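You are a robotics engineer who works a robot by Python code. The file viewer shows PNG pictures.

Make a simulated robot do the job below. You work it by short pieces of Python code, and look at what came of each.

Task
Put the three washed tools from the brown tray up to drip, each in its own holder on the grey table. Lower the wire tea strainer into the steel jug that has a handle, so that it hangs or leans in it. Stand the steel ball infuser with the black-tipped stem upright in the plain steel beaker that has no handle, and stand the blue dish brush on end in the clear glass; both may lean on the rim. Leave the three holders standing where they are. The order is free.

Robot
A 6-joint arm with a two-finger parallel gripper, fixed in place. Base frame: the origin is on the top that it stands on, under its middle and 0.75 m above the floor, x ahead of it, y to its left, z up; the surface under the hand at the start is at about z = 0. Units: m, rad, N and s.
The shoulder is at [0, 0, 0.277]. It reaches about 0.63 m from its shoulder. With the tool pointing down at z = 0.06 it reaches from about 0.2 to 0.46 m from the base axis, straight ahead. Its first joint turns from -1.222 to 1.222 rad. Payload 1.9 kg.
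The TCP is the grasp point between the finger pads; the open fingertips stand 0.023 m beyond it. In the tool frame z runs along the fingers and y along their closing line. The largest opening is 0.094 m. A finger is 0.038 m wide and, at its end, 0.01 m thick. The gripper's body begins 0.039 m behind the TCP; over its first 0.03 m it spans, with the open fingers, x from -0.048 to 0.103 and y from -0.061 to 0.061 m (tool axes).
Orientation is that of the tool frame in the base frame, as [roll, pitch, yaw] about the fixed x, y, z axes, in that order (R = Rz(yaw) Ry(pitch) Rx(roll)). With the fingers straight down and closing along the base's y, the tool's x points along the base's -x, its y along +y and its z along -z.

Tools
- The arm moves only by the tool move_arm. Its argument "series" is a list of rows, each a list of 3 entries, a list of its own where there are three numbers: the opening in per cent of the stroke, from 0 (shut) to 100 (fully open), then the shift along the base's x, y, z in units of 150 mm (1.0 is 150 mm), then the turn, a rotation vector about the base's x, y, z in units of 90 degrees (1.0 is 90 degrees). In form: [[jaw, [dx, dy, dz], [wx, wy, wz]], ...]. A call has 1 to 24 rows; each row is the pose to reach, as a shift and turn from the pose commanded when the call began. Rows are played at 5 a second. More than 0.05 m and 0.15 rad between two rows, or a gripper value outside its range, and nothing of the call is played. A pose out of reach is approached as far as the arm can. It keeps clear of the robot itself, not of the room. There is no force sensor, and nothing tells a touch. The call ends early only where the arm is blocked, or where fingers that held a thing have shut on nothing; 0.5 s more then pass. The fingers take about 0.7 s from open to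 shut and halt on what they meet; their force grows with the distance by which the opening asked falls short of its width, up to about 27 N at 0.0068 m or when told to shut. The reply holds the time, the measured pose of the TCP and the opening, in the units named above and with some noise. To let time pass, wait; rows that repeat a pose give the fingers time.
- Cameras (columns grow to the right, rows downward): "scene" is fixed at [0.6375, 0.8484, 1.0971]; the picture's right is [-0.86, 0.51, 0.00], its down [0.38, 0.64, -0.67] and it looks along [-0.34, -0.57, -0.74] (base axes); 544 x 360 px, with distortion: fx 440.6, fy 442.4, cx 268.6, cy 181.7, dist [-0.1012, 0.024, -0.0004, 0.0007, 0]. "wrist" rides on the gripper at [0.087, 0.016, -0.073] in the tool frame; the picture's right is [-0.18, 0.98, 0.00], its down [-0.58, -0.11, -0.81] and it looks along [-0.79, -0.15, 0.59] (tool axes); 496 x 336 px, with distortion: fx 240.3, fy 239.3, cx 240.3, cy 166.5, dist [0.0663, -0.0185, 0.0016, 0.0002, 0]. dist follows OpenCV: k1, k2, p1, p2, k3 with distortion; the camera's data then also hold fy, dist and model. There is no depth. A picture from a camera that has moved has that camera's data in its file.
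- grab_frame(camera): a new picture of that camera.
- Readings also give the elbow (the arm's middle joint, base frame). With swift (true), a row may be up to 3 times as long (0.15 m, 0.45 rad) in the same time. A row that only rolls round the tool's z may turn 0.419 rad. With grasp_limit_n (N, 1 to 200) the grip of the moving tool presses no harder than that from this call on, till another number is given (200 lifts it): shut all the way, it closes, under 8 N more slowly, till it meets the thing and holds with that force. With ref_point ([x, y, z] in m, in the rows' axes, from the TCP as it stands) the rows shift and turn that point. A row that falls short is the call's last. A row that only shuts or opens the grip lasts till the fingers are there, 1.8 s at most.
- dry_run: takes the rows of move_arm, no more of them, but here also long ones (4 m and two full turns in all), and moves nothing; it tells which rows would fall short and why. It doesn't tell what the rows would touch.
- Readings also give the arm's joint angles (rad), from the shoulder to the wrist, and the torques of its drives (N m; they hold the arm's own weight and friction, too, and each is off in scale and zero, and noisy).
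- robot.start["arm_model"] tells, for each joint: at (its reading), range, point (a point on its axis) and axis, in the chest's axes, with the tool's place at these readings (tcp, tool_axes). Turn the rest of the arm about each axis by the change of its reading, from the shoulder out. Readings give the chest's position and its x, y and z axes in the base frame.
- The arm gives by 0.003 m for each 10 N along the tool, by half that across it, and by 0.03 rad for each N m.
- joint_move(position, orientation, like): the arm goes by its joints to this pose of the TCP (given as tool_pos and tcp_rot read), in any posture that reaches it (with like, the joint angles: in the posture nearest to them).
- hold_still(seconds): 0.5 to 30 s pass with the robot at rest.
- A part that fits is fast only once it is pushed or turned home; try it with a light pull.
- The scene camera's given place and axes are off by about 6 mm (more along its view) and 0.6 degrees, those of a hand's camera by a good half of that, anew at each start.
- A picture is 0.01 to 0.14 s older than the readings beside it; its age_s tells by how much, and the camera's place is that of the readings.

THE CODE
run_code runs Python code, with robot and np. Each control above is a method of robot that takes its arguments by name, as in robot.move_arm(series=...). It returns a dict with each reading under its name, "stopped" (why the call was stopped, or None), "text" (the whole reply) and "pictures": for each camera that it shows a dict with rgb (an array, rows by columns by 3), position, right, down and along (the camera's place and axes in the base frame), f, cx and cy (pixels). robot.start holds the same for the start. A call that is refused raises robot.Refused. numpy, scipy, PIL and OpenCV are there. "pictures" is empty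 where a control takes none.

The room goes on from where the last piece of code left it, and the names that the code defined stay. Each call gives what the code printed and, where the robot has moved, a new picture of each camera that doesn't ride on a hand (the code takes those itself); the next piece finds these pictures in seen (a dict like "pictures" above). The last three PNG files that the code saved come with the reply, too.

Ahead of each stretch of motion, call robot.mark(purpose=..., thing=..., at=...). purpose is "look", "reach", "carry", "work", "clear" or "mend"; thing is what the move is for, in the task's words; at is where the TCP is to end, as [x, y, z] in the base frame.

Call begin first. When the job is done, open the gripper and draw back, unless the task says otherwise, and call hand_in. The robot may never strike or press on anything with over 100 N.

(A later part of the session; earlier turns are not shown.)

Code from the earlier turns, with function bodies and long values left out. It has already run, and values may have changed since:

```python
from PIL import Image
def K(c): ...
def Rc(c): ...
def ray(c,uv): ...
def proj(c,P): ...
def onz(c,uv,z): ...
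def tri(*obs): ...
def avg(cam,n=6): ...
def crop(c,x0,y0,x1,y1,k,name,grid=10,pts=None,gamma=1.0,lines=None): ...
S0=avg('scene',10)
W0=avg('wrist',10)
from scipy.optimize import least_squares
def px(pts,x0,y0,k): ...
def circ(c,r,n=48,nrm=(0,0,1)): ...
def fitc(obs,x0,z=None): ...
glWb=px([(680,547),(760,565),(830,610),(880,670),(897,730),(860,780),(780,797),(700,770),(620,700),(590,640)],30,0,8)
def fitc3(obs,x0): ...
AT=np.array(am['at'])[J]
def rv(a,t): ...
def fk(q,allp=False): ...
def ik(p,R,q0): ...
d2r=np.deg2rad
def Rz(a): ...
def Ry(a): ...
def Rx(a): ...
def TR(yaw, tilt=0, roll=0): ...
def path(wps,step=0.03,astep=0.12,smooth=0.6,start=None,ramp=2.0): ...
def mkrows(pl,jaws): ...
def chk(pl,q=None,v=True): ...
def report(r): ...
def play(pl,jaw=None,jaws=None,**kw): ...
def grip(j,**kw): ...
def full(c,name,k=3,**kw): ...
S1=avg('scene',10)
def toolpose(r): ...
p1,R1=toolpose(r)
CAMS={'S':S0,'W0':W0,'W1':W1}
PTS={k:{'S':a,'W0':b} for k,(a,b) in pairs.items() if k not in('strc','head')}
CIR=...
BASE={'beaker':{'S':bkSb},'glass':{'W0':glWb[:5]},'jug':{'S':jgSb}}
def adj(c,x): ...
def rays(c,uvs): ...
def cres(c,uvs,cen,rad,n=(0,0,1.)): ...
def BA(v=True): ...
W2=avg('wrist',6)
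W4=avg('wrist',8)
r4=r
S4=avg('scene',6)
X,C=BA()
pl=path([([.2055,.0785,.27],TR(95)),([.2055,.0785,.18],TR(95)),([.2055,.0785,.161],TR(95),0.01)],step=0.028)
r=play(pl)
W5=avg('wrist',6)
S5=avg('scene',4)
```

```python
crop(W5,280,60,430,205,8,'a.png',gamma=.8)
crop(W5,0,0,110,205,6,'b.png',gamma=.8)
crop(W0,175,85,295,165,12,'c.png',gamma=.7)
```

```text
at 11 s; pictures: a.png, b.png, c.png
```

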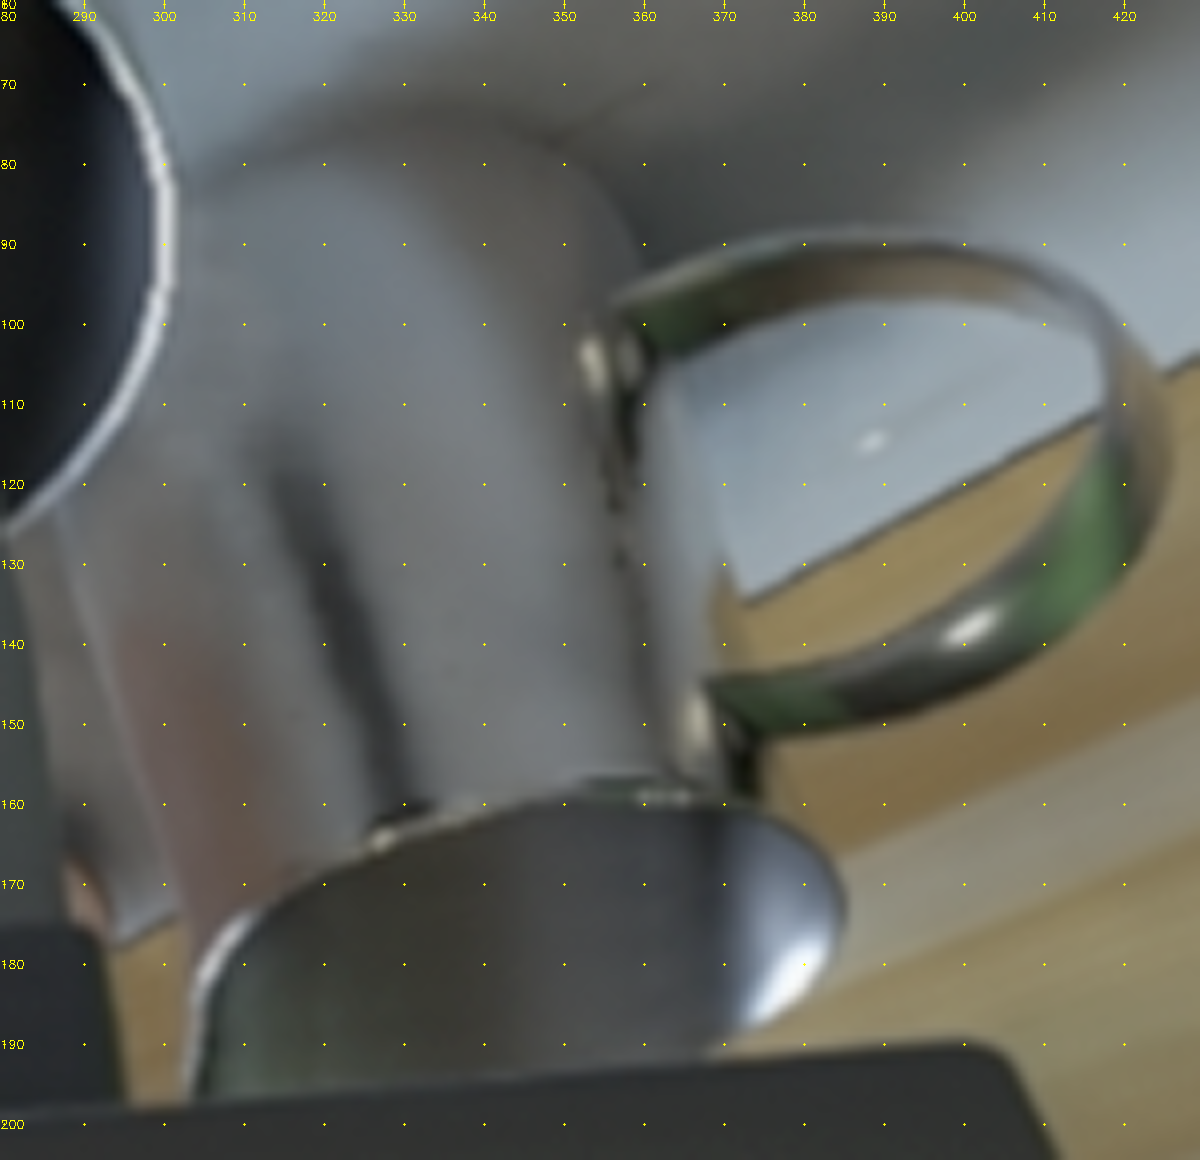

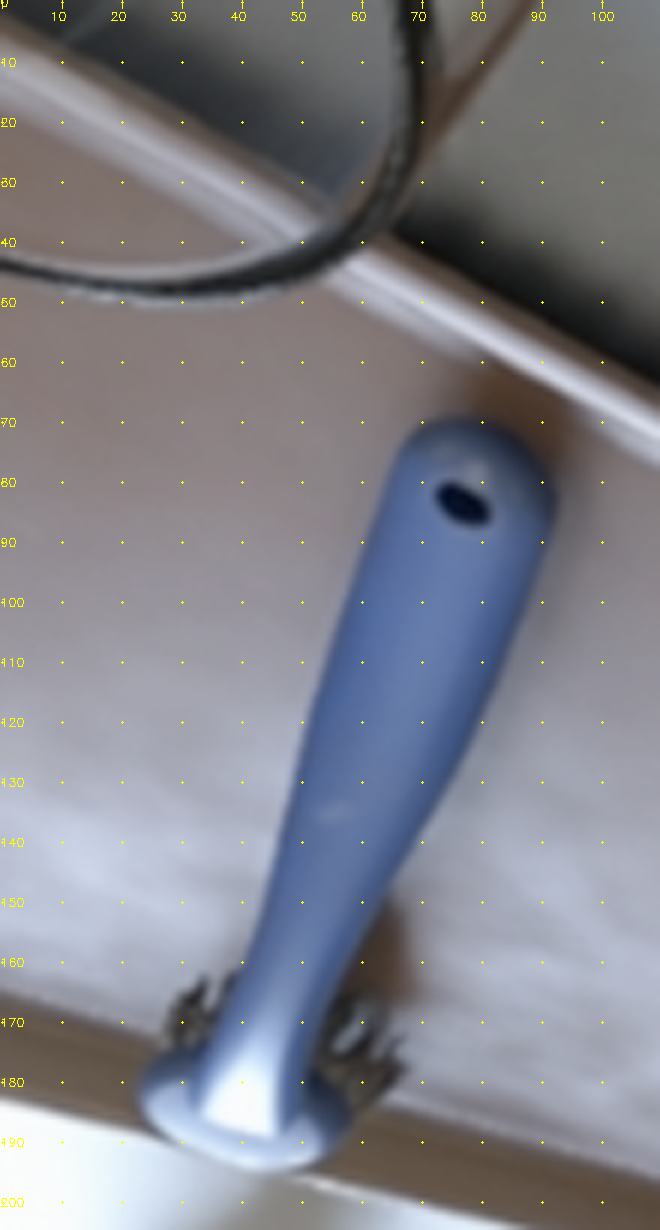

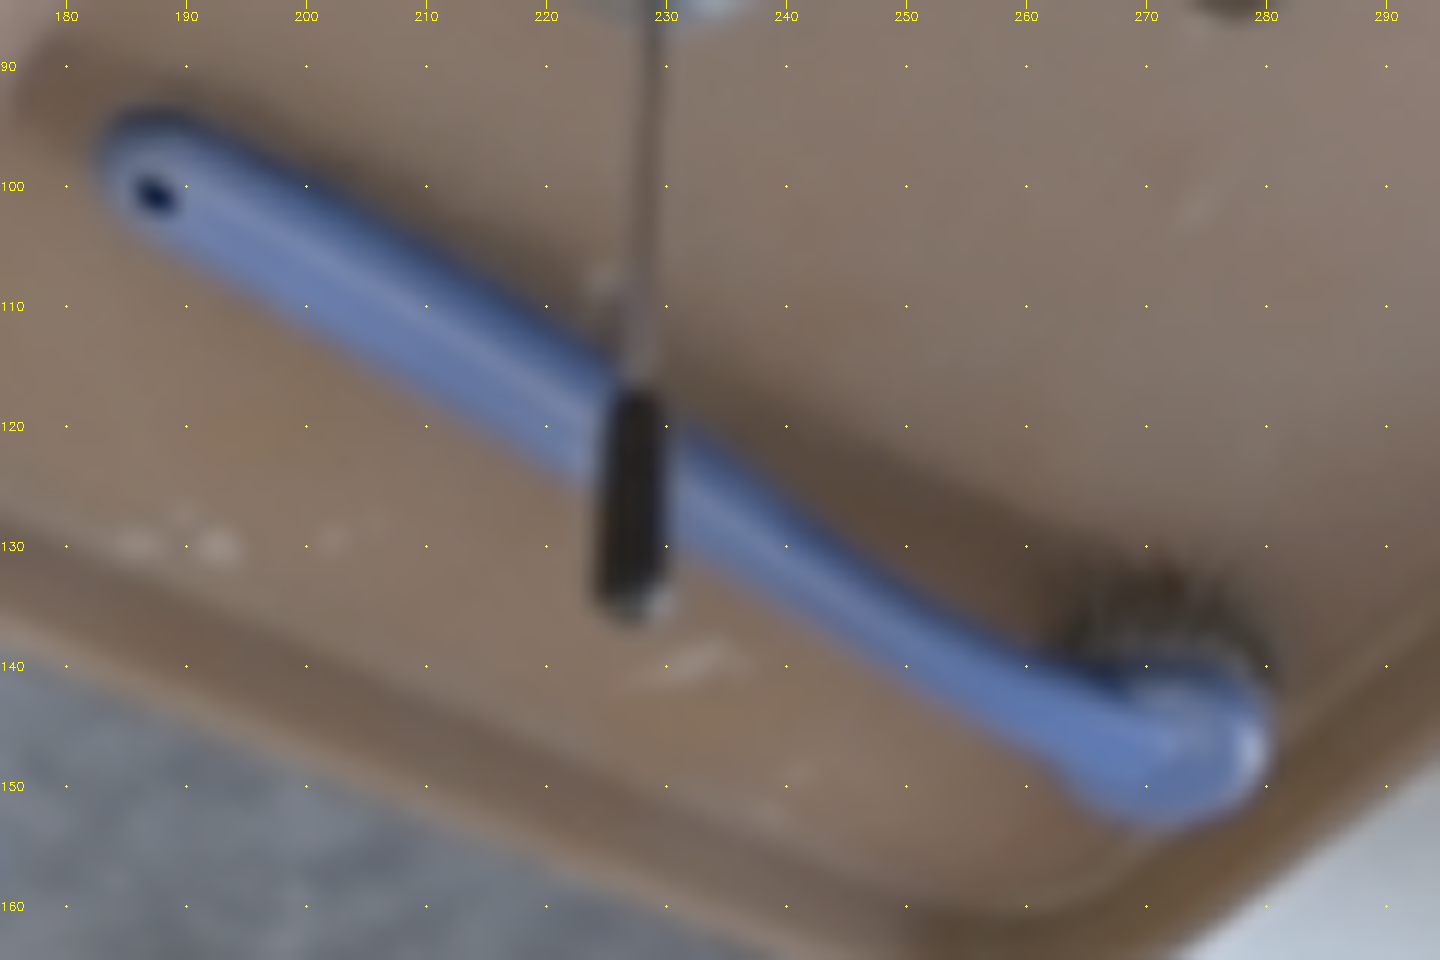

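```python
CAMS['W5']=W5
PTS['hole']['W5']=(76.9,83.6);PTS['strend']['W5']=(146.3,172)
PTS['speck']={'S':(328,217),'W5':(388.5,114.7)}
PTS['neck']={'W1':(84.5,64.8),'W4':(79.3,120.7),'W5':(39.7,188.2),'W2':(51,109.3),'W0':(270.7,148.4)}
CIR['jug'][0]['W5']=px([(240,922),(300,876),(382,839),(450,817),(530,801),(650,797),(740,808),(800,838),(835,875),(845,910),(830,965),(780,1015)],280,60,8)
BASE['jug']['W5']=px([(215,180),(300,140),(400,120),(500,127),(570,160),(625,220)],280,60,8)
CIR['glass'][0]['W5']=px([(5,264),(90,282),(170,288),(260,277),(330,248),(380,200),(405,130),(412,60),(408,10)],0,0,6)
CIR['beaker'][0]['W5']=px([(600,370),(565,325),(551,265),(570,200),(630,143),(725,120),(810,139),(870,187),(902,265),(885,330),(850,372)],0,0,3)
X,C=BA()
A=X['phole'].copy();A[2]=0;u=X['pneck']-X['phole'];u[2]=0;print(np.linalg.norm(u));u/=np.linalg.norm(u);nb=np.array([-u[1],u[0],0]);print('az',np.degrees(np.arctan2(u[1],u[0])))
def onpl(c,uv,P,n):
    o,d=ray(c,uv);return o+d*((P-o)@n)/(d@n)
for uv in px([(100,140),(150,165),(300,250),(450,332),(580,410),(680,475),(780,550),(880,620),(980,678),(1060,715),(1140,738)],175,85,12):
    P=onpl(C['W0'],uv,A,nb);print('mid',round((P-A)@u,4),round(P[2],4))
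hd=[(C['W1'],px([(160,555),(175,490),(175,630),(240,725),(330,778),(430,800),(510,780),(555,730)],50,0,10)),(C['W0'],px([(1075,790),(1150,825),(1220,805),(1262,755),(1240,700)],175,85,12)),(C['W5'],px([(139,1100),(165,1135),(220,1162),(280,1170),(330,1150),(343,1120)],0,0,6)),(C['S'],px([(85,630),(100,590),(100,660),(150,672),(200,650),(215,615)],175,230,9))]
h,e=fitc3(hd,[.53,.28,.035,.02,0,0]);print(h,e,(h[:3]-A)@u,(h[:3]-A)@nb)
for c,uv in [('W1',(77.5,33)),('W1',(117,64)),('W1',(112,70)),('W1',(116,56)),('W0',(271,131)),('W0',(281,139)),('W0',(262.5,136)),('S',(183,305)),('S',(201,303)),('S',(190,311)),('S',(196,311)),('S',(185,309.5))]:
    P=onz(C[c],uv,0.006);print(c,round((P-A)@u,4),round((P-A)@nb,4))
for a,b,z in [((450,110),(602,175),.010),((405,240),(555,310),.013),((355,385),(500,440),.017),((310,530),(430,570),.022),((265,660),(365,690),.03),((220,770),(315,800),.037)]:
    a,b=px([a,b],55,0,8);Pa=onz(C['W4'],a,z);Pb=onz(C['W4'],b,z);print('w',((Pa-A)@u).round(3),((Pb-A)@u).round(3),((Pa-A)@nb).round(4),((Pb-A)@nb).round(4))
```

```text
S [ 0.0006 -0.0008 -0.0064 -0.0065 -0.0027  0.0035] sd [0.0035 0.0038 0.0057 0.003  0.0028 0.0043]
W [-0.0003 -0.0008 -0.0004 -0.0022  0.0051 -0.0029] sd [0.0012 0.0014 0.0017 0.0027 0.0038 0.0031]
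W0 [ 0.     -0.0007  0.0004 -0.0014  0.0001 -0.0009] sd [0.0008 0.001  0.0009 0.0024 0.0018 0.002 ]
W1 [-0.0001  0.0002  0.0005  0.0006 -0.0017 -0.0002] sd [0.0007 0.0007 0.0009 0.0018 0.0022 0.0019]
W2 [ 0.0007  0.0003 -0.0002  0.0005 -0.0001 -0.0001] sd [0.0007 0.0006 0.0007 0.0019 0.0018 0.0019]
W4 [ 0.0001 -0.     -0.0002 -0.0003  0.0013  0.0006] sd [0.0007 0.0006 0.0007 0.0017 0.0018 0.0018]
W5 [-0.0009 -0.     -0.0005 -0.0002  0.0011 -0.0001] sd [0.0008 0.0006 0.0007 0.0018 0.0019 0.0017]
pball [0.3325 0.2206 0.0222] sd [0.0018 0.0016 0.0029]
ptiptop [0.332  0.2199 0.1705] sd [0.001  0.0011 0.0015]
ptipbot [0.332  0.2193 0.137 ] sd [0.001  0.0012 0.0016]
phole [0.3774 0.1229 0.0176] sd [0.0013 0.0013 0.0018]
pstrend [0.3819 0.2952 0.0054] sd [0.0012 0.0014 0.002 ]
pstrbot [0.2916 0.3865 0.0028] sd [0.0015 0.0014 0.0025]
pstain [0.4697 0.0974 0.0029] sd [0.003  0.0031 0.0019]
pstain2 [0.5196 0.1804 0.003 ] sd [0.0025 0.0022 0.0017]
pstain3 [0.4111 0.3859 0.0035] sd [0.0019 0.0021 0.0017]
pj1 [0.3028 0.3614 0.0309] sd [0.0013 0.0014 0.0021]
pj2 [0.3161 0.3751 0.0305] sd [0.0014 0.0015 0.0021]
pspout [0.1515 0.2232 0.1072] sd [0.0013 0.0018 0.0021]
pspeck [ 0.0347  0.2156 -0.0017] sd [0.0018 0.002  0.0022]
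pneck [0.5266 0.2731 0.0408] sd [0.0022 0.0018 0.0022]
cbeaker [0.2052 0.0787 0.1192 0.0331 0.0295] sd [0.0011 0.0012 0.0014 0.0002 0.0018]
cglass [0.3249 0.0149 0.0903 0.0389 0.0283] sd [0.0014 0.0015 0.0015 0.0005 0.0017]
cjug [0.1206 0.1915 0.109  0.0349 0.0429] sd [0.0012 0.0013 0.0014 0.0004 0.0009]
ring [ 0.2866  0.3931  0.0383  0.0345  0.1713 -0.176 ] sd [0.0012 0.0012 0.0016 0.0003 0.0258 0.0221]
rms 0.5098739662942371 2.650771840124122
0.2117246501077579
az 45.17419049356366
mid -0.0105 0.0108
mid -0.0017 0.0109
mid 0.0259 0.0135
mid 0.0548 0.0155
mid 0.0811 0.0192
mid 0.1022 0.0233
mid 0.1238 0.0302
mid 0.146 0.036
mid 0.1689 0.0389
mid 0.1879 0.0387
mid 0.2078 0.0348
[ 0.5281  0.2736  0.035   0.0199 -0.1877 -0.2013] 0.0007 0.21312338466767514 -0.0007096924667780482
W1 0.2043 -0.0206
W1 0.2151 0.026
W1 0.2283 0.0236
W1 0.2046 0.0218
W0 0.1993 0.0188
W0 0.2369 0.0111
W0 0.1932 -0.0054
S 0.2241 -0.0247
S 0.206 0.0206
S 0.2358 -0.0002
S 0.2317 0.0155
S 0.2351 -0.0148
w 0.005 -0.001 -0.0119 0.011
w 0.03 0.025 -0.0117 0.0122
w 0.06 0.054 -0.0113 0.0121
w 0.093 0.087 -0.01 0.01
w 0.122 0.117 -0.0089 0.0081
w 0.15 0.146 -0.009 0.0078
at 11 s; pictures: none, as the robot has not moved
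```

```python
G=X['cglass']
rr=least_squares(lambda y:cres(C['W0'],glWb,np.r_[G[:2],y[0]],y[1]),[.01,.03]);print('floor',rr.x,np.std(rr.fun))
def stretch(c,lo,hi):
    d=dict(c);d['rgb']=np.clip((c['rgb'].astype(float)-lo)/(hi-lo)*255,0,255).astype(np.uint8);return d
crop(stretch(C['W0'],80,170),70,50,160,140,10,'a.png',pts=np.r_[circ(np.r_[G[:2],rr.x[0]],rr.x[1],16),circ(np.r_[G[:2],0],.033,16)])
crop(stretch(C['S'],90,180),195,175,240,225,18,'b.png',pts=np.r_[circ(np.r_[G[:2],0],.033,16)])
crop(C['S'],310,255,375,330,12,'c.png')
```

```text
floor [0.0104 0.0328] 0.303847829813382
at 11 s; pictures: a.png, b.png, c.png
```

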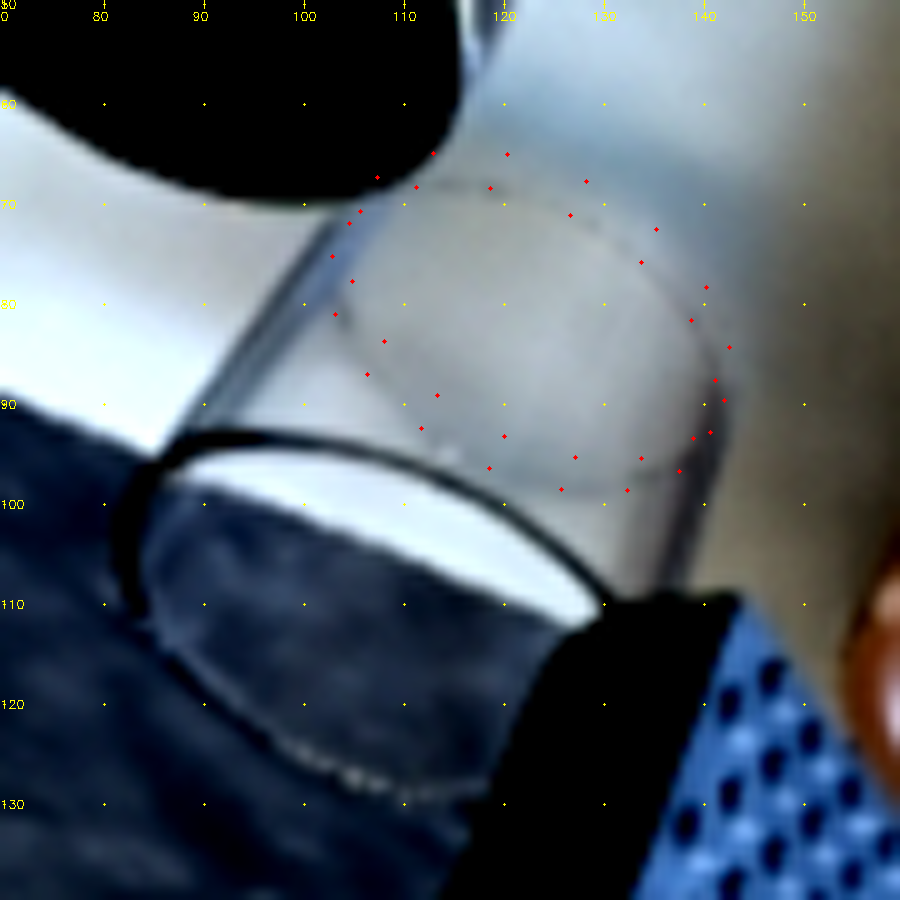

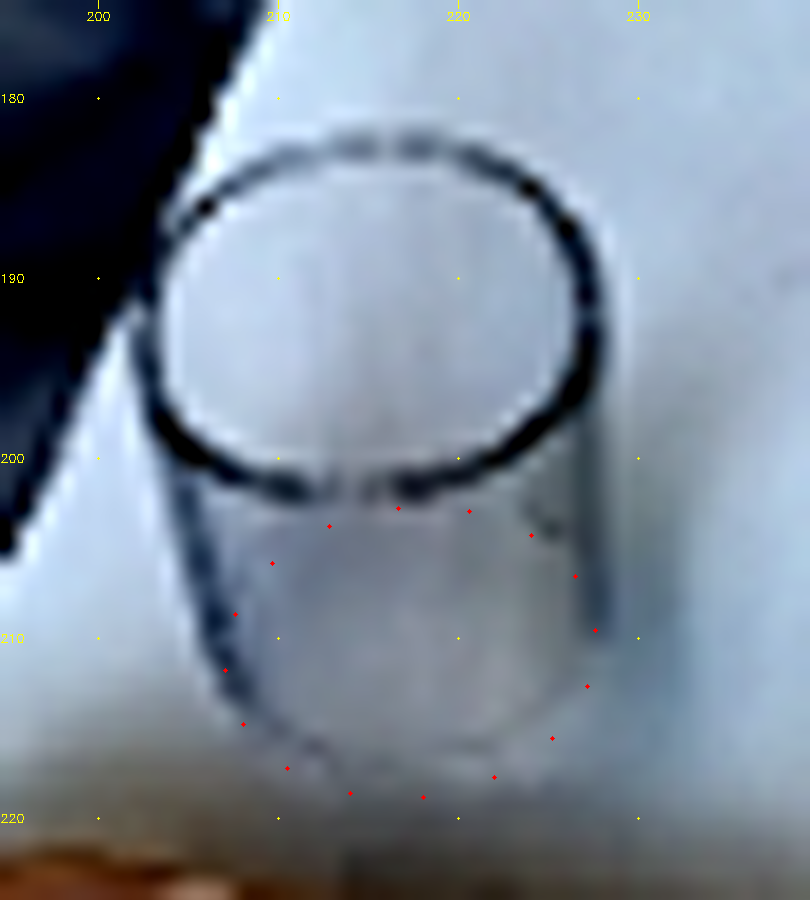

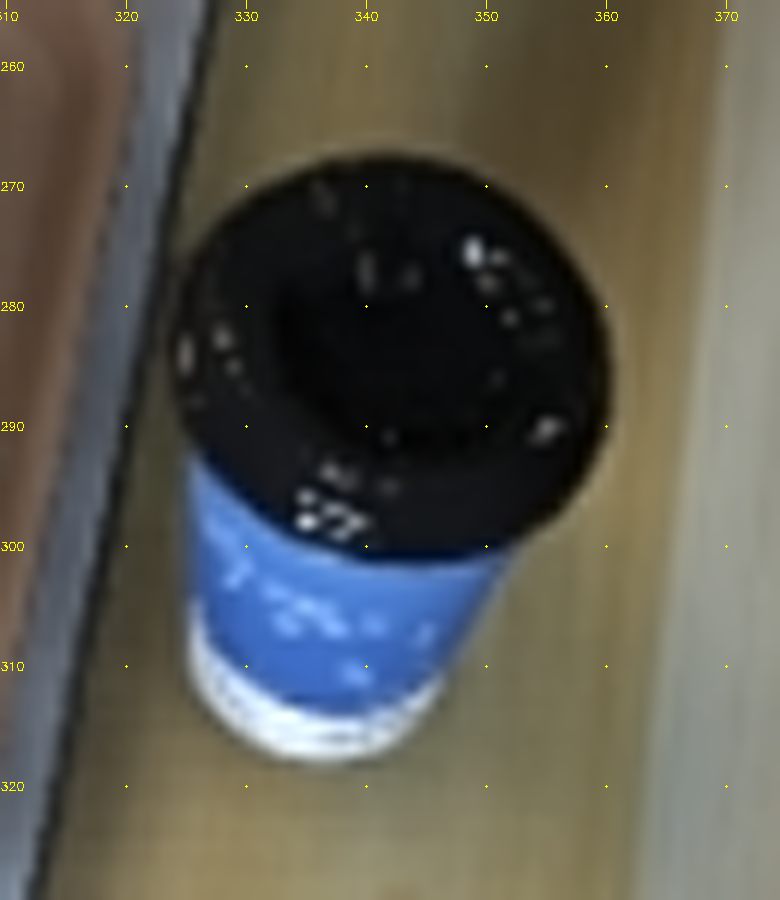

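```python
S=C['S']
for z in (0,-.02): print('cup base',onz(S,(336,308.5),z),onz(C['W1'],(332,131),z))
for z in (.11,.13,.15): print('cup top',onz(S,(342,284.5),z),onz(S,(360.5,286),z))
for z in (.015,.02,.025,.03):
    print('tray',z,[onz(S,uv,z)[:2] for uv in [(205,223),(255,234.3),(305,245)]],[onz(C['W0'],uv,z)[:2] for uv in [(156,110),(181,60),(209,1)]])
def brushpts():
    L=[]
    for s_,z_,w,t in [(-.008,.011,.008,.006),(.026,.0135,.012,.008),(.055,.0155,.012,.008),(.081,.019,.011,.008),(.102,.023,.01,.007),(.124,.03,.0085,.006),(.146,.036,.008,.005),(.169,.039,.008,.005),(.188,.039,.008,.005)]:
        for a in np.arange(0,6.28,np.pi/4): L.append([s_,w*np.cos(a),z_+t*np.sin(a)])
    for a in np.arange(0,6.28,np.pi/8):
        L.append([.213+.0195*np.cos(a),.02*np.sin(a),.035+.004*np.cos(a)]);L.append([.217+.023*np.cos(a),.024*np.sin(a),.007+.004*np.cos(a)])
    L=np.array(L);return A+np.outer(L[:,0],u)+np.outer(L[:,1],nb)+np.outer(L[:,2],[0,0,1])
BP=brushpts();AZ=45.2
for th in (15,20,25):
    zt=.006+.023*np.cos(d2r(th))+.019*np.sin(d2r(th))
    pg=A+u*.047+[0,0,zt];Rg=TR(AZ,th);q,e=ik(pg,Rg,AT);print(th,pg,q,e,'cam',pg+Rg@[.087,.016,-.073],pg+Rg@[.103,0,-.039])
    for az in (255,270,280,290,300):
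        Rp=TR(az-180,th-92);out=[]
        qq=q
        for z in (.30,.2):
            p=np.r_[G[:2],z]
            pl=path([(p,Rp)],start=(pg+[0,0,.1],Rg)) if z==.3 else [(p,Rp)]
            for a,b in pl: qq,e=ik(a,b,qq)
            out.append((qq.round(2),round(e,4)))
        print('   ',az,out)
```

```text
cup base [0.1999 0.4818 0.    ] [0.2014 0.4547 0.    ]
cup base [ 0.1919  0.4751 -0.02  ] [ 0.193   0.4757 -0.02  ]
cup top [0.1914 0.4734 0.11  ] [0.1537 0.5012 0.11  ]
cup top [0.2004 0.481  0.13  ] [0.1635 0.5083 0.13  ]
cup top [0.2094 0.4886 0.15  ] [0.1733 0.5154 0.15  ]
tray 0.015 [array([0.3836, 0.0505]), array([0.2717, 0.1658]), array([0.1635, 0.275 ])] [array([0.3894, 0.0499]), array([0.297 , 0.1428]), array([0.2237, 0.2152])]
tray 0.02 [array([0.3848, 0.0542]), array([0.2734, 0.1689]), array([0.1656, 0.2776])] [array([0.3857, 0.0529]), array([0.2945, 0.1446]), array([0.2221, 0.2161])]
tray 0.025 [array([0.386 , 0.0579]), array([0.275 , 0.1721]), array([0.1678, 0.2803])] [array([0.3819, 0.0559]), array([0.2919, 0.1464]), array([0.2205, 0.217 ])]
tray 0.03 [array([0.3871, 0.0616]), array([0.2767, 0.1752]), array([0.17  , 0.2829])] [array([0.3782, 0.0589]), array([0.2894, 0.1482]), array([0.2188, 0.2178])]
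15 [0.4105 0.1563 0.0331] [-0.3196  1.2511  1.2006  0.1232  0.5437 -0.8288] 2.7979690568308826e-13 cam [0.3266 0.0945 0.0811] [0.3333 0.0785 0.0441]
    255 [(array([-0.44,  0.9 ,  1.19, -2.13,  2.71, -1.99]), 0.0), (array([-0.44,  1.14,  1.21, -1.78,  2.37, -1.49]), 0.0)]
    270 [(array([-0.5 ,  0.77,  1.48, -1.88,  2.26, -1.59]), 0.0), (array([-0.5 ,  1.03,  1.5 , -1.71,  2.04, -1.21]), 0.0)]
    280 [(array([-0.53,  0.69,  1.66, -1.84,  2.04, -1.42]), 0.0), (array([-0.53,  0.97,  1.68, -1.74,  1.86, -1.06]), 0.0)]
    290 [(array([-0.56,  0.6 ,  1.83, -1.85,  1.86, -1.28]), 0.0), (array([-0.56,  0.91,  1.85, -1.82,  1.73, -0.91]), 0.0)]
    300 [(array([-0.57,  0.53,  1.99, -1.92,  1.7 , -1.15]), 0.0), (array([-0.57,  0.86,  2.01, -1.95,  1.63, -0.76]), 0.0)]
20 [0.4105 0.1563 0.0341] [-0.3033  1.2233  1.3012  0.3925  0.398  -1.0294] 4.042331559744014e-10 cam [0.324  0.0918 0.073 ] [0.3329 0.0781 0.0355]
    255 [(array([-0.43,  0.87,  1.19, -1.98,  2.6 , -1.89]), 0.0), (array([-0.43,  1.09,  1.25, -1.66,  2.25, -1.42]), 0.0)]
    270 [(array([-0.49,  0.73,  1.47, -1.78,  2.18, -1.57]), 0.0), (array([-0.49,  0.98,  1.52, -1.62,  1.94, -1.18]), 0.0)]
    280 [(array([-0.52,  0.65,  1.65, -1.75,  1.97, -1.42]), 0.0), (array([-0.52,  0.92,  1.69, -1.66,  1.77, -1.04]), 0.0)]
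    290 [(array([-0.55,  0.57,  1.81, -1.77,  1.78, -1.3 ]), 0.0), (array([-0.55,  0.86,  1.86, -1.75,  1.63, -0.91]), 0.0)]
    300 [(array([-0.56,  0.49,  1.97, -1.82,  1.61, -1.18]), 0.0), (array([-0.56,  0.81,  2.02, -1.89,  1.52, -0.77]), 0.0)]
25 [0.4105 0.1563 0.0349] [-0.2865  1.2063  1.3871  0.8406  0.3    -1.4371] 8.663372063992417e-09 cam [0.3219 0.0897 0.0643] [0.3331 0.0783 0.0267]
    255 [(array([-0.42,  0.83,  1.2 , -1.85,  2.5 , -1.82]), 0.0), (array([-0.42,  1.04,  1.28, -1.55,  2.14, -1.35]), 0.0)]
    270 [(array([-0.48,  0.7 ,  1.47, -1.69,  2.11, -1.55]), 0.0), (array([-0.48,  0.94,  1.54, -1.54,  1.84, -1.16]), 0.0)]
    280 [(array([-0.51,  0.61,  1.64, -1.66,  1.9 , -1.43]), 0.0), (array([-0.51,  0.87,  1.71, -1.59,  1.68, -1.04]), 0.0)]
    290 [(array([-0.53,  0.53,  1.8 , -1.68,  1.71, -1.33]), 0.0), (array([-0.53,  0.81,  1.87, -1.68,  1.53, -0.92]), 0.0)]
    300 [(array([-0.54,  0.45,  1.95, -1.73,  1.53, -1.23]), 0.0), (array([-0.54,  0.76,  2.03, -1.82,  1.42, -0.79]), 0.0)]
at 11 s; pictures: none, as the robot has not moved
```

```python
def box(lo,hi):
    import itertools
    V=[np.array(v) for v in itertools.product(*zip(lo,hi))]
    return [np.array([a,b]) for i,a in enumerate(V) for b in V[i+1:] if (a!=b).sum()==1]
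RCT=np.array([[-.184,.983,0],[-.582,-.109,-.806],[-.792,-.148,.592]]);PCT=np.array([.087,.016,-.073])
cambox=[PCT+L@RCT for L in box([-.030,-.021,-.023],[.012,.021,0.])]
ims=[]
for Sx,rr_,(x0,y0) in [(S0,robot.start,(290,115)),(S1,None,(205,160)),(S4,r4,(225,85))]:
    p,R=toolpose(rr_) if rr_ else (p1,R1)
    crop(adj(Sx,X['S']),x0,y0,x0+75,y0+85,8,'t.png',gamma=.7,lines=[p+L@R.T for L in cambox],pts=[p+R@PCT,p])
    a=np.array(Image.open('t.png'))
    crop(adj(Sx,X['S']),x0,y0,x0+75,y0+85,8,'t.png',gamma=.7)
    ims.append(np.vstack([a,np.array(Image.open('t.png'))]))
import os;os.remove('t.png')
Image.fromarray(np.hstack(ims)).save('a.png')
```

```text
at 11 s; pictures: a.png
```

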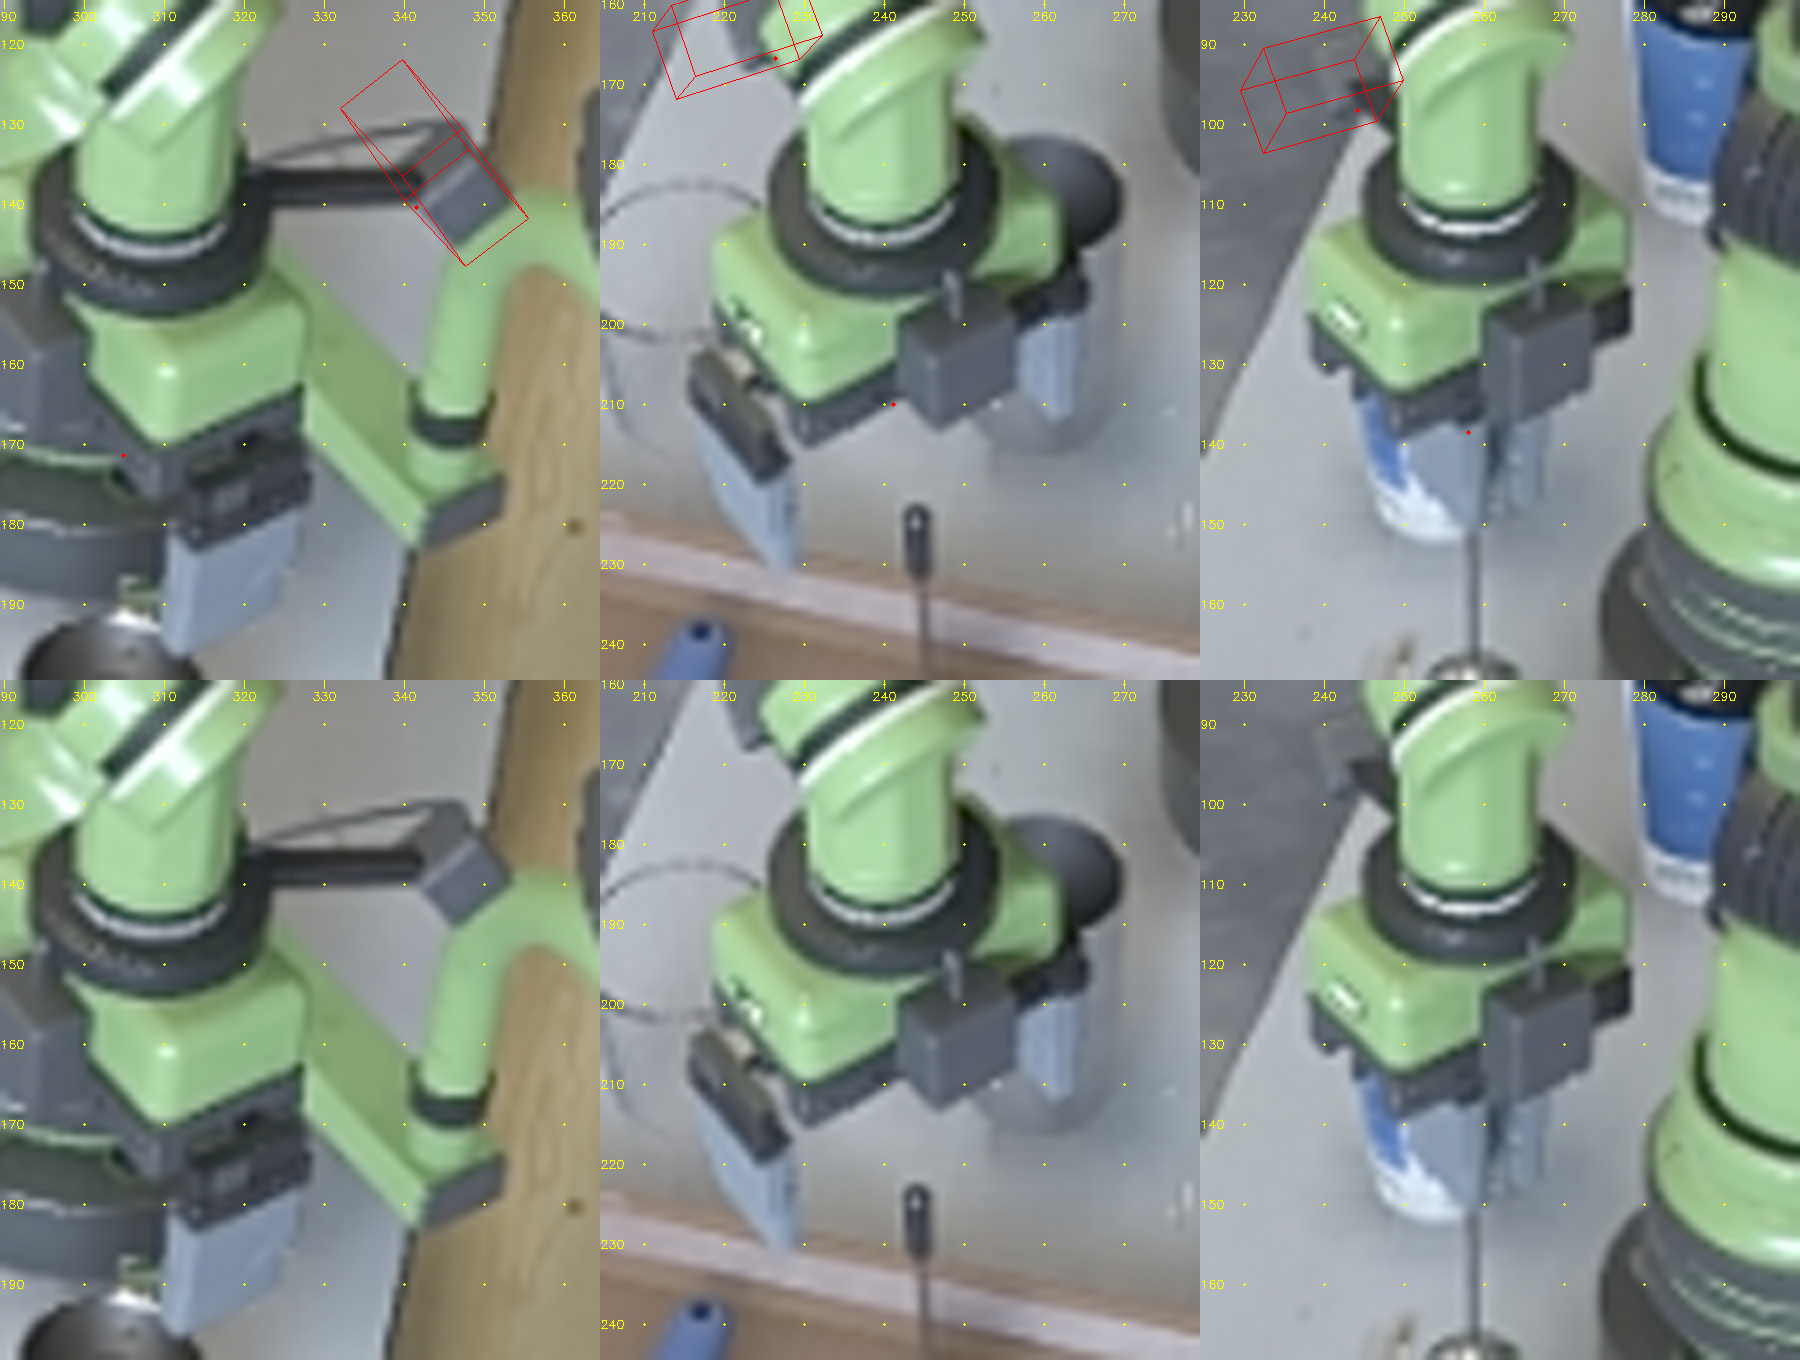

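```python
def boxpts(lo,hi,h=.008):
    g=[np.linspace(a,b,max(2,int(np.ceil((b-a)/h))+1)) for a,b in zip(lo,hi)]
    P=np.array(np.meshgrid(*g)).reshape(3,-1).T
    return P[(np.isclose(P,lo)|np.isclose(P,hi)).any(1)]
def handpts(w):
    P=[boxpts([-.03,-.05,-.095],[.03,.05,-.039]),boxpts([-.05,-.02,-.09],[-.03,.02,-.05]),PCT+boxpts([-.014,-.014,-.024],[.014,.014,.002])@RCT,boxpts([.03,-.005,-.1],[.09,.022,-.075])]
    for sg in(1,-1):
        P.append(boxpts([-.019,w/2,-.03],[.019,w/2+.011,.023],.005)*[1,sg,1]);P.append(boxpts([-.024,w/2,-.055],[.024,w/2+.014,-.025])*[1,sg,1])
    for z in np.arange(-.17,-.09,.01): P.append(circ([0,0,z],.04,16))
    return np.vstack(P)
OBS={'beaker':(.2052,.0787,.034,.120),'stem':(.2045,.079,.006,.172),'glass':(.3249,.0149,.041,.091),'jug':(.1206,.1915,.037,.110),'jugb':(.1206,.1915,.043,.05),'spout':(.147,.2186,.008,.108),'jugh':(.078,.148,.025,.1),'cup':(.1925,.4755,.047,.125),'cup2':(.085,-.175,.047,.145)}
def clear(pl,w,held=None,skip=()):
    H=handpts(w) if held is None else held;res={}
    for i,(p,R) in enumerate(pl):
        P=p+H@R.T
        ds={k:np.hypot(np.maximum(np.hypot(P[:,0]-x,P[:,1]-y)-r_,0),np.maximum(P[:,2]-h_,0)).min() for k,(x,y,r_,h_) in OBS.items() if k not in skip}
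        ds['z']=P[:,2].min()
        for k,d in ds.items():
            if k not in res or d<res[k][0]: res[k]=(round(float(d),4),i)
    print({k:v for k,v in res.items() if v[0]<.08})
TH=15;Rg=TR(AZ,TH);pg=A+u*.058+[0,0,.007+.023*np.cos(d2r(TH))+.019*np.sin(d2r(TH))]
up=path([([.2055,.0785,.222],TR(95))],step=.03)
pl=path([([.2055,.0785,.225],TR(95)),([.33,.13,.215],TR(70,6)),(pg+[0,0,.13],TR(50,13)),(pg+[0,0,.06],Rg)],step=.035)
chk(pl,v=False);clear(pl,.045);print(len(pl))
clear(path([(pg,Rg)],start=pl[-1],step=.01),.05)
robot.mark(purpose='clear',thing='steel ball infuser',at=[.2055,.0785,.225])
r=grip(52)
W6=avg('wrist',2);full(W6,'a.png',k=2)
```

```text
{'beaker': (0.0265, 0), 'stem': (0.0154, 1), 'glass': (0.0493, 12), 'z': (0.067, 12)}
13
{'beaker': (0.0665, 7), 'glass': (0.0196, 5), 'z': (0.007, 7)}
stopped None t 11.9 pos [0.204, 0.079, 0.1611] err [-0.0015  0.0005  0.0001] rerr [-0.0039 -0.0009  0.0025] grip 0.0482 q [-0.368  0.384  2.367 -0.122  0.452 -1.398] tau [0.56, -5.14, -0.04, -1.51, -0.04, 0.05, 0.04]
at 12 s; pictures: scene, a.png
```

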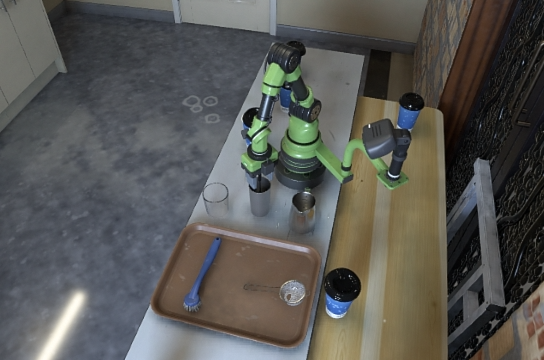

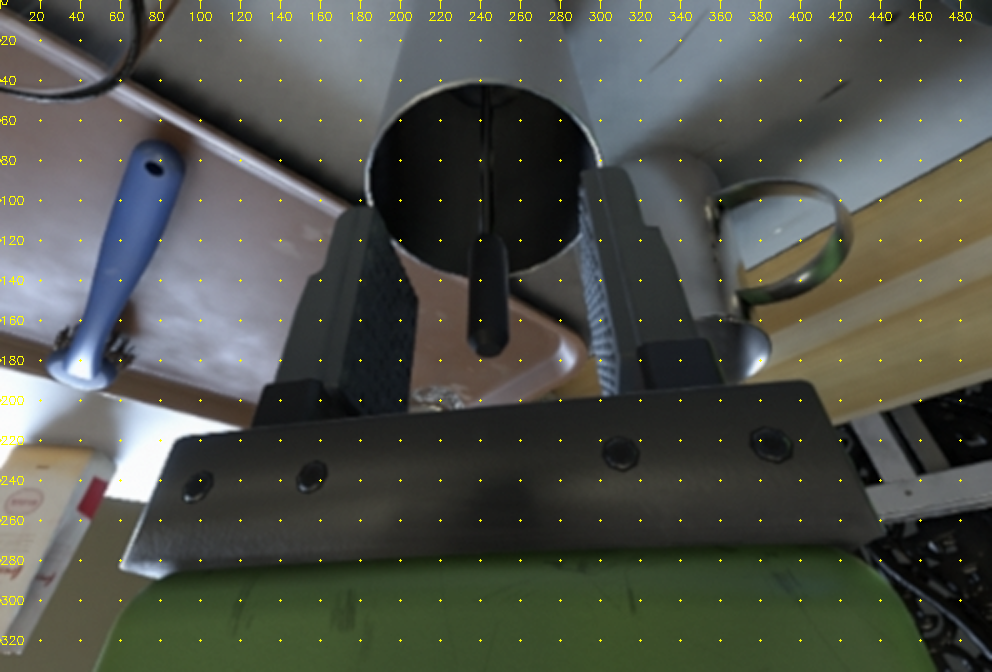

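```python
robot.mark(purpose='reach',thing='blue dish brush',at=pg.tolist())
r=play(pl);r7=r
W7=avg('wrist',8);S7=avg('scene',6)
full(adj(W7,X['W']),'a.png',pts=BP)
crop(adj(S7,X['S']),170,140,330,320,6,'b.png')
crop(W7,195,30,295,200,8,'c.png',gamma=.8)
```

```text
stopped None t 15.1 pos [0.4191, 0.164, 0.0938] err [ 0.0008 -0.0001 -0.0003] rerr [-0.0002  0.001  -0.0061] grip 0.0482 q [-0.33   1.108  1.182  0.009  0.73  -0.789] tau [1.11, -9.35, -0.05, -2.59, 0.14, -0.19, 0.01]
at 15 s; pictures: scene, a.png, b.png, c.png
```

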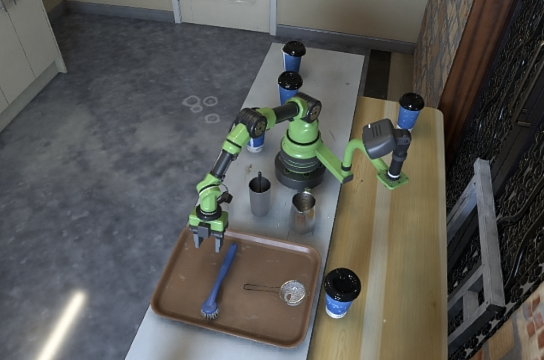

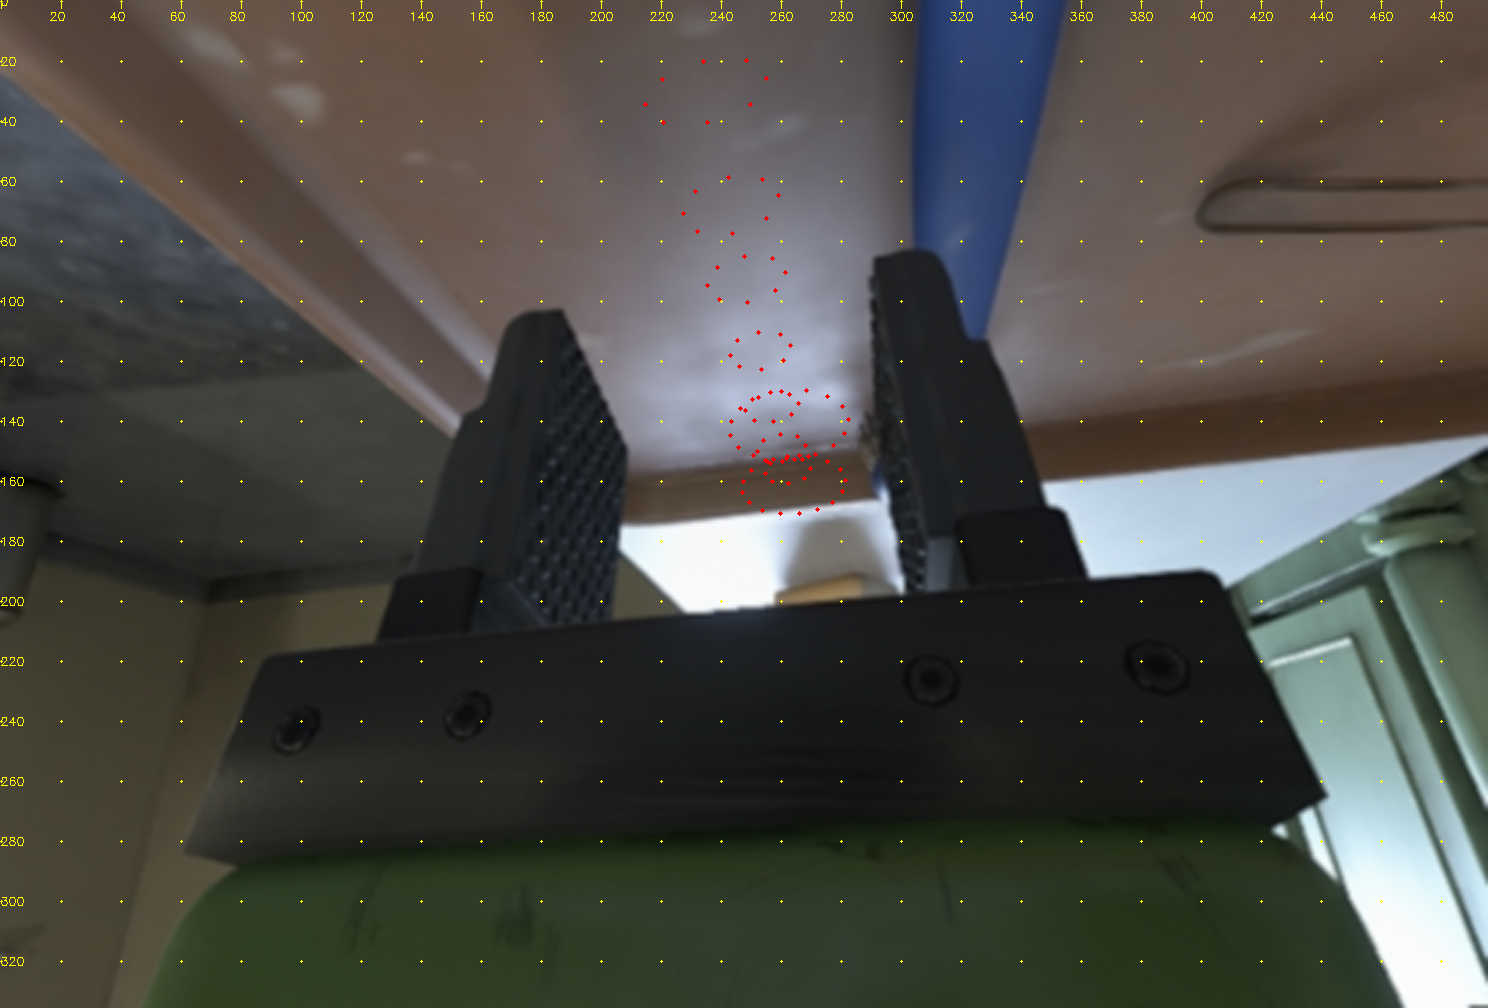

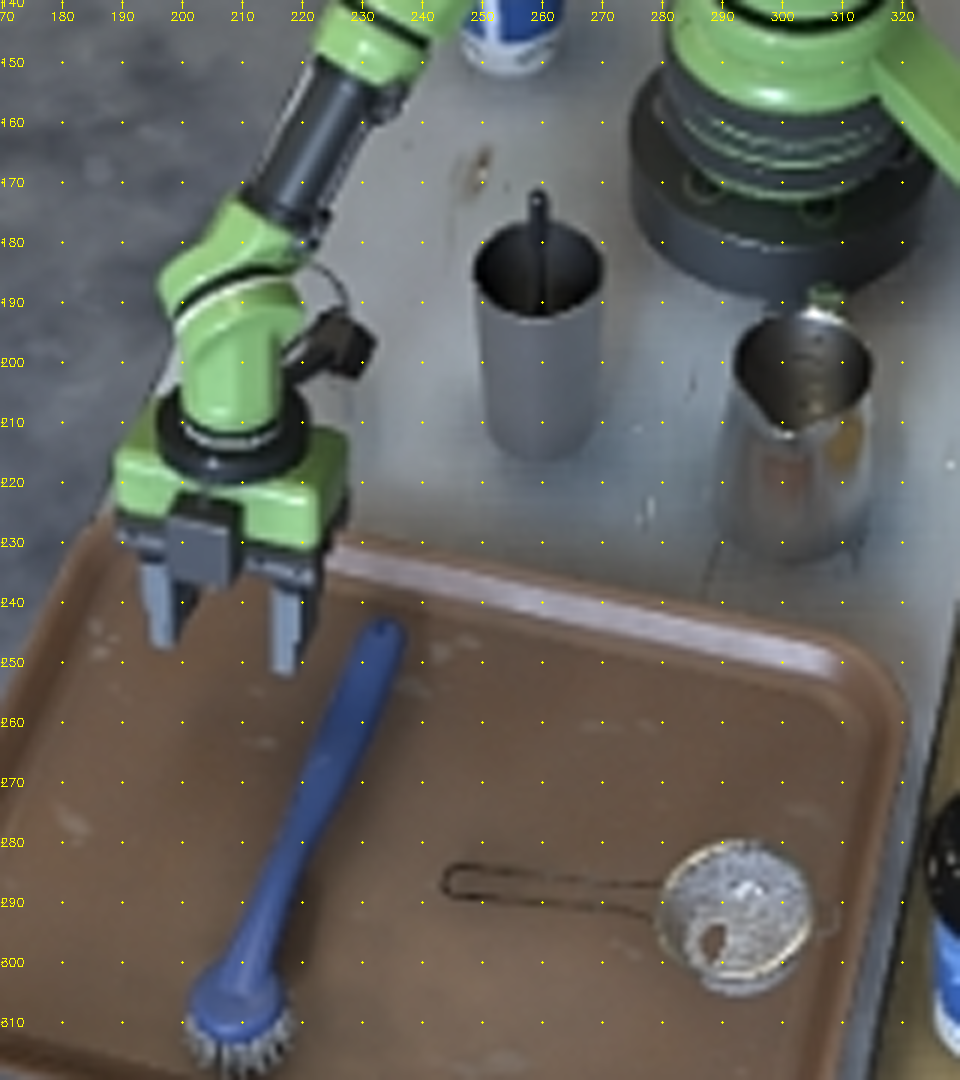

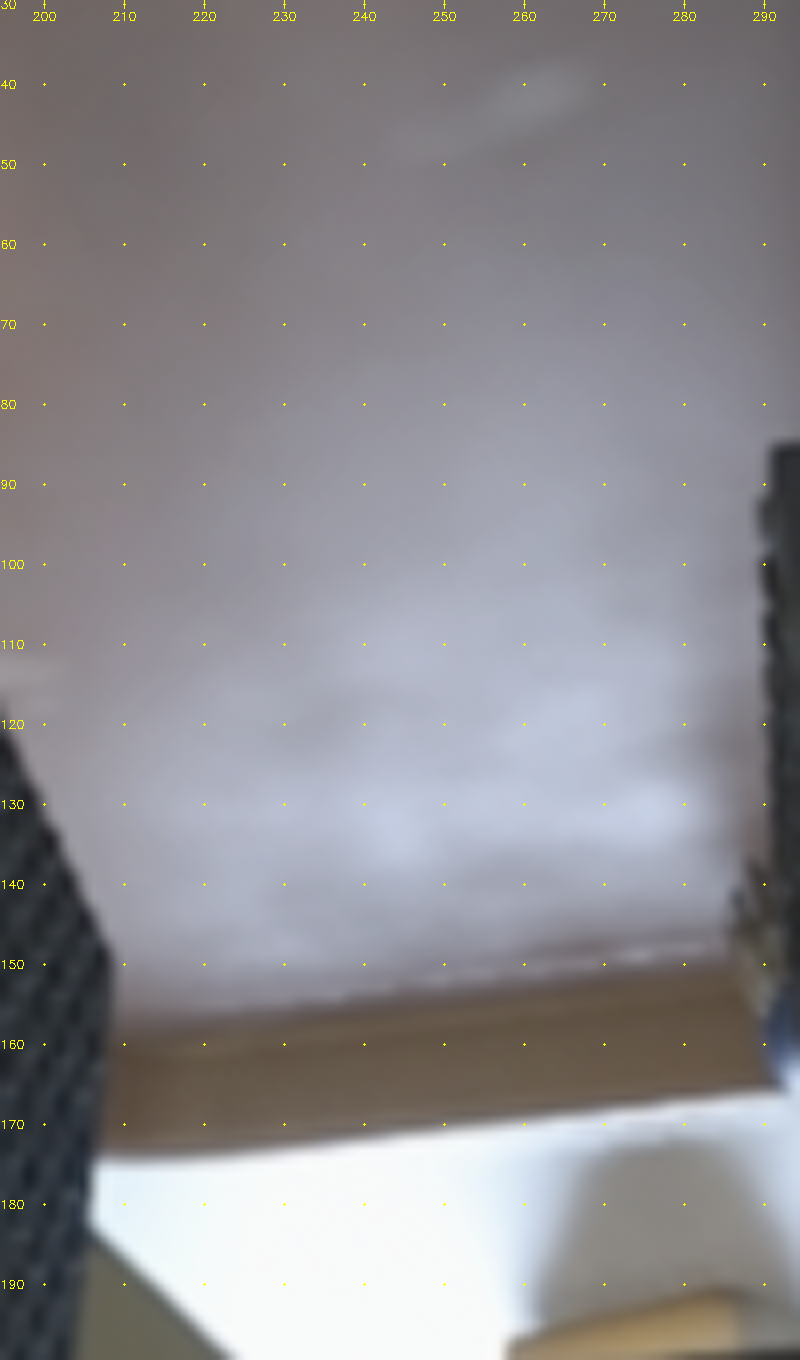

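```python
W7b=avg('wrist',8);S7b=avg('scene',10)
print(np.abs(W7b['rgb'].astype(float)-W7['rgb']).mean(),np.abs(S7b['rgb'].astype(float)-S7['rgb'])[230:330,180:260].max())
Sa=adj(S7b,X['S']);Wa=adj(W7b,X['W'])
h1=onz(Sa,(233.3,244.8),.0176);h2=onz(Sa,(209.0,306.5),.035)
print(h1,h2,onz(S,(217.1,238.4),.0176),onz(S,(191.2,299.5),.035))
for v in (2,20,40,60,80):
    row=Wa['rgb'][v].astype(float);m=np.where((row[:,2]-row[:,0]>25)&(np.arange(496)>295))[0]
    print(v,m.min(),m.max(),[(((onz(Wa,(x,v),z)-A)@u).round(4),((onz(Wa,(x,v),z)-A)@nb).round(4)) for z in (.016,.02,.025) for x in ((m.min()+m.max())/2,)])
print(proj(Wa,[X['pstrend'],X['pstain3']]))
crop(Sa,190,235,250,325,12,'a.png',pts=BP+nb*.048)
crop(Sa,190,235,250,325,12,'b.png')
crop(Wa,270,0,496,175,6,'c.png',pts=BP+nb*.048)
```

```text
0.5569736463133641 2.0
[0.3465 0.1677 0.0176] [0.4975 0.3184 0.035 ] [0.3776 0.1228 0.0176] [0.5297 0.2763 0.035 ]
2 306 354 [(np.float64(0.0509), np.float64(0.0522)), (np.float64(0.0478), np.float64(0.0511)), (np.float64(0.044), np.float64(0.0497))]
20 305 350 [(np.float64(0.0611), np.float64(0.0525)), (np.float64(0.0577), np.float64(0.0513)), (np.float64(0.0535), np.float64(0.0499))]
40 304 346 [(np.float64(0.0745), np.float64(0.0529)), (np.float64(0.0707), np.float64(0.0518)), (np.float64(0.066), np.float64(0.0504))]
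60 304 341 [(np.float64(0.0907), np.float64(0.0535)), (np.float64(0.0864), np.float64(0.0523)), (np.float64(0.081), np.float64(0.0509))]
80 305 336 [(np.float64(0.1107), np.float64(0.0545)), (np.float64(0.1058), np.float64(0.0533)), (np.float64(0.0996), np.float64(0.0518))]
[[402.3467  66.5196]
 [412.9789 115.8443]]
at 15 s; pictures: a.png, b.png, c.png
```

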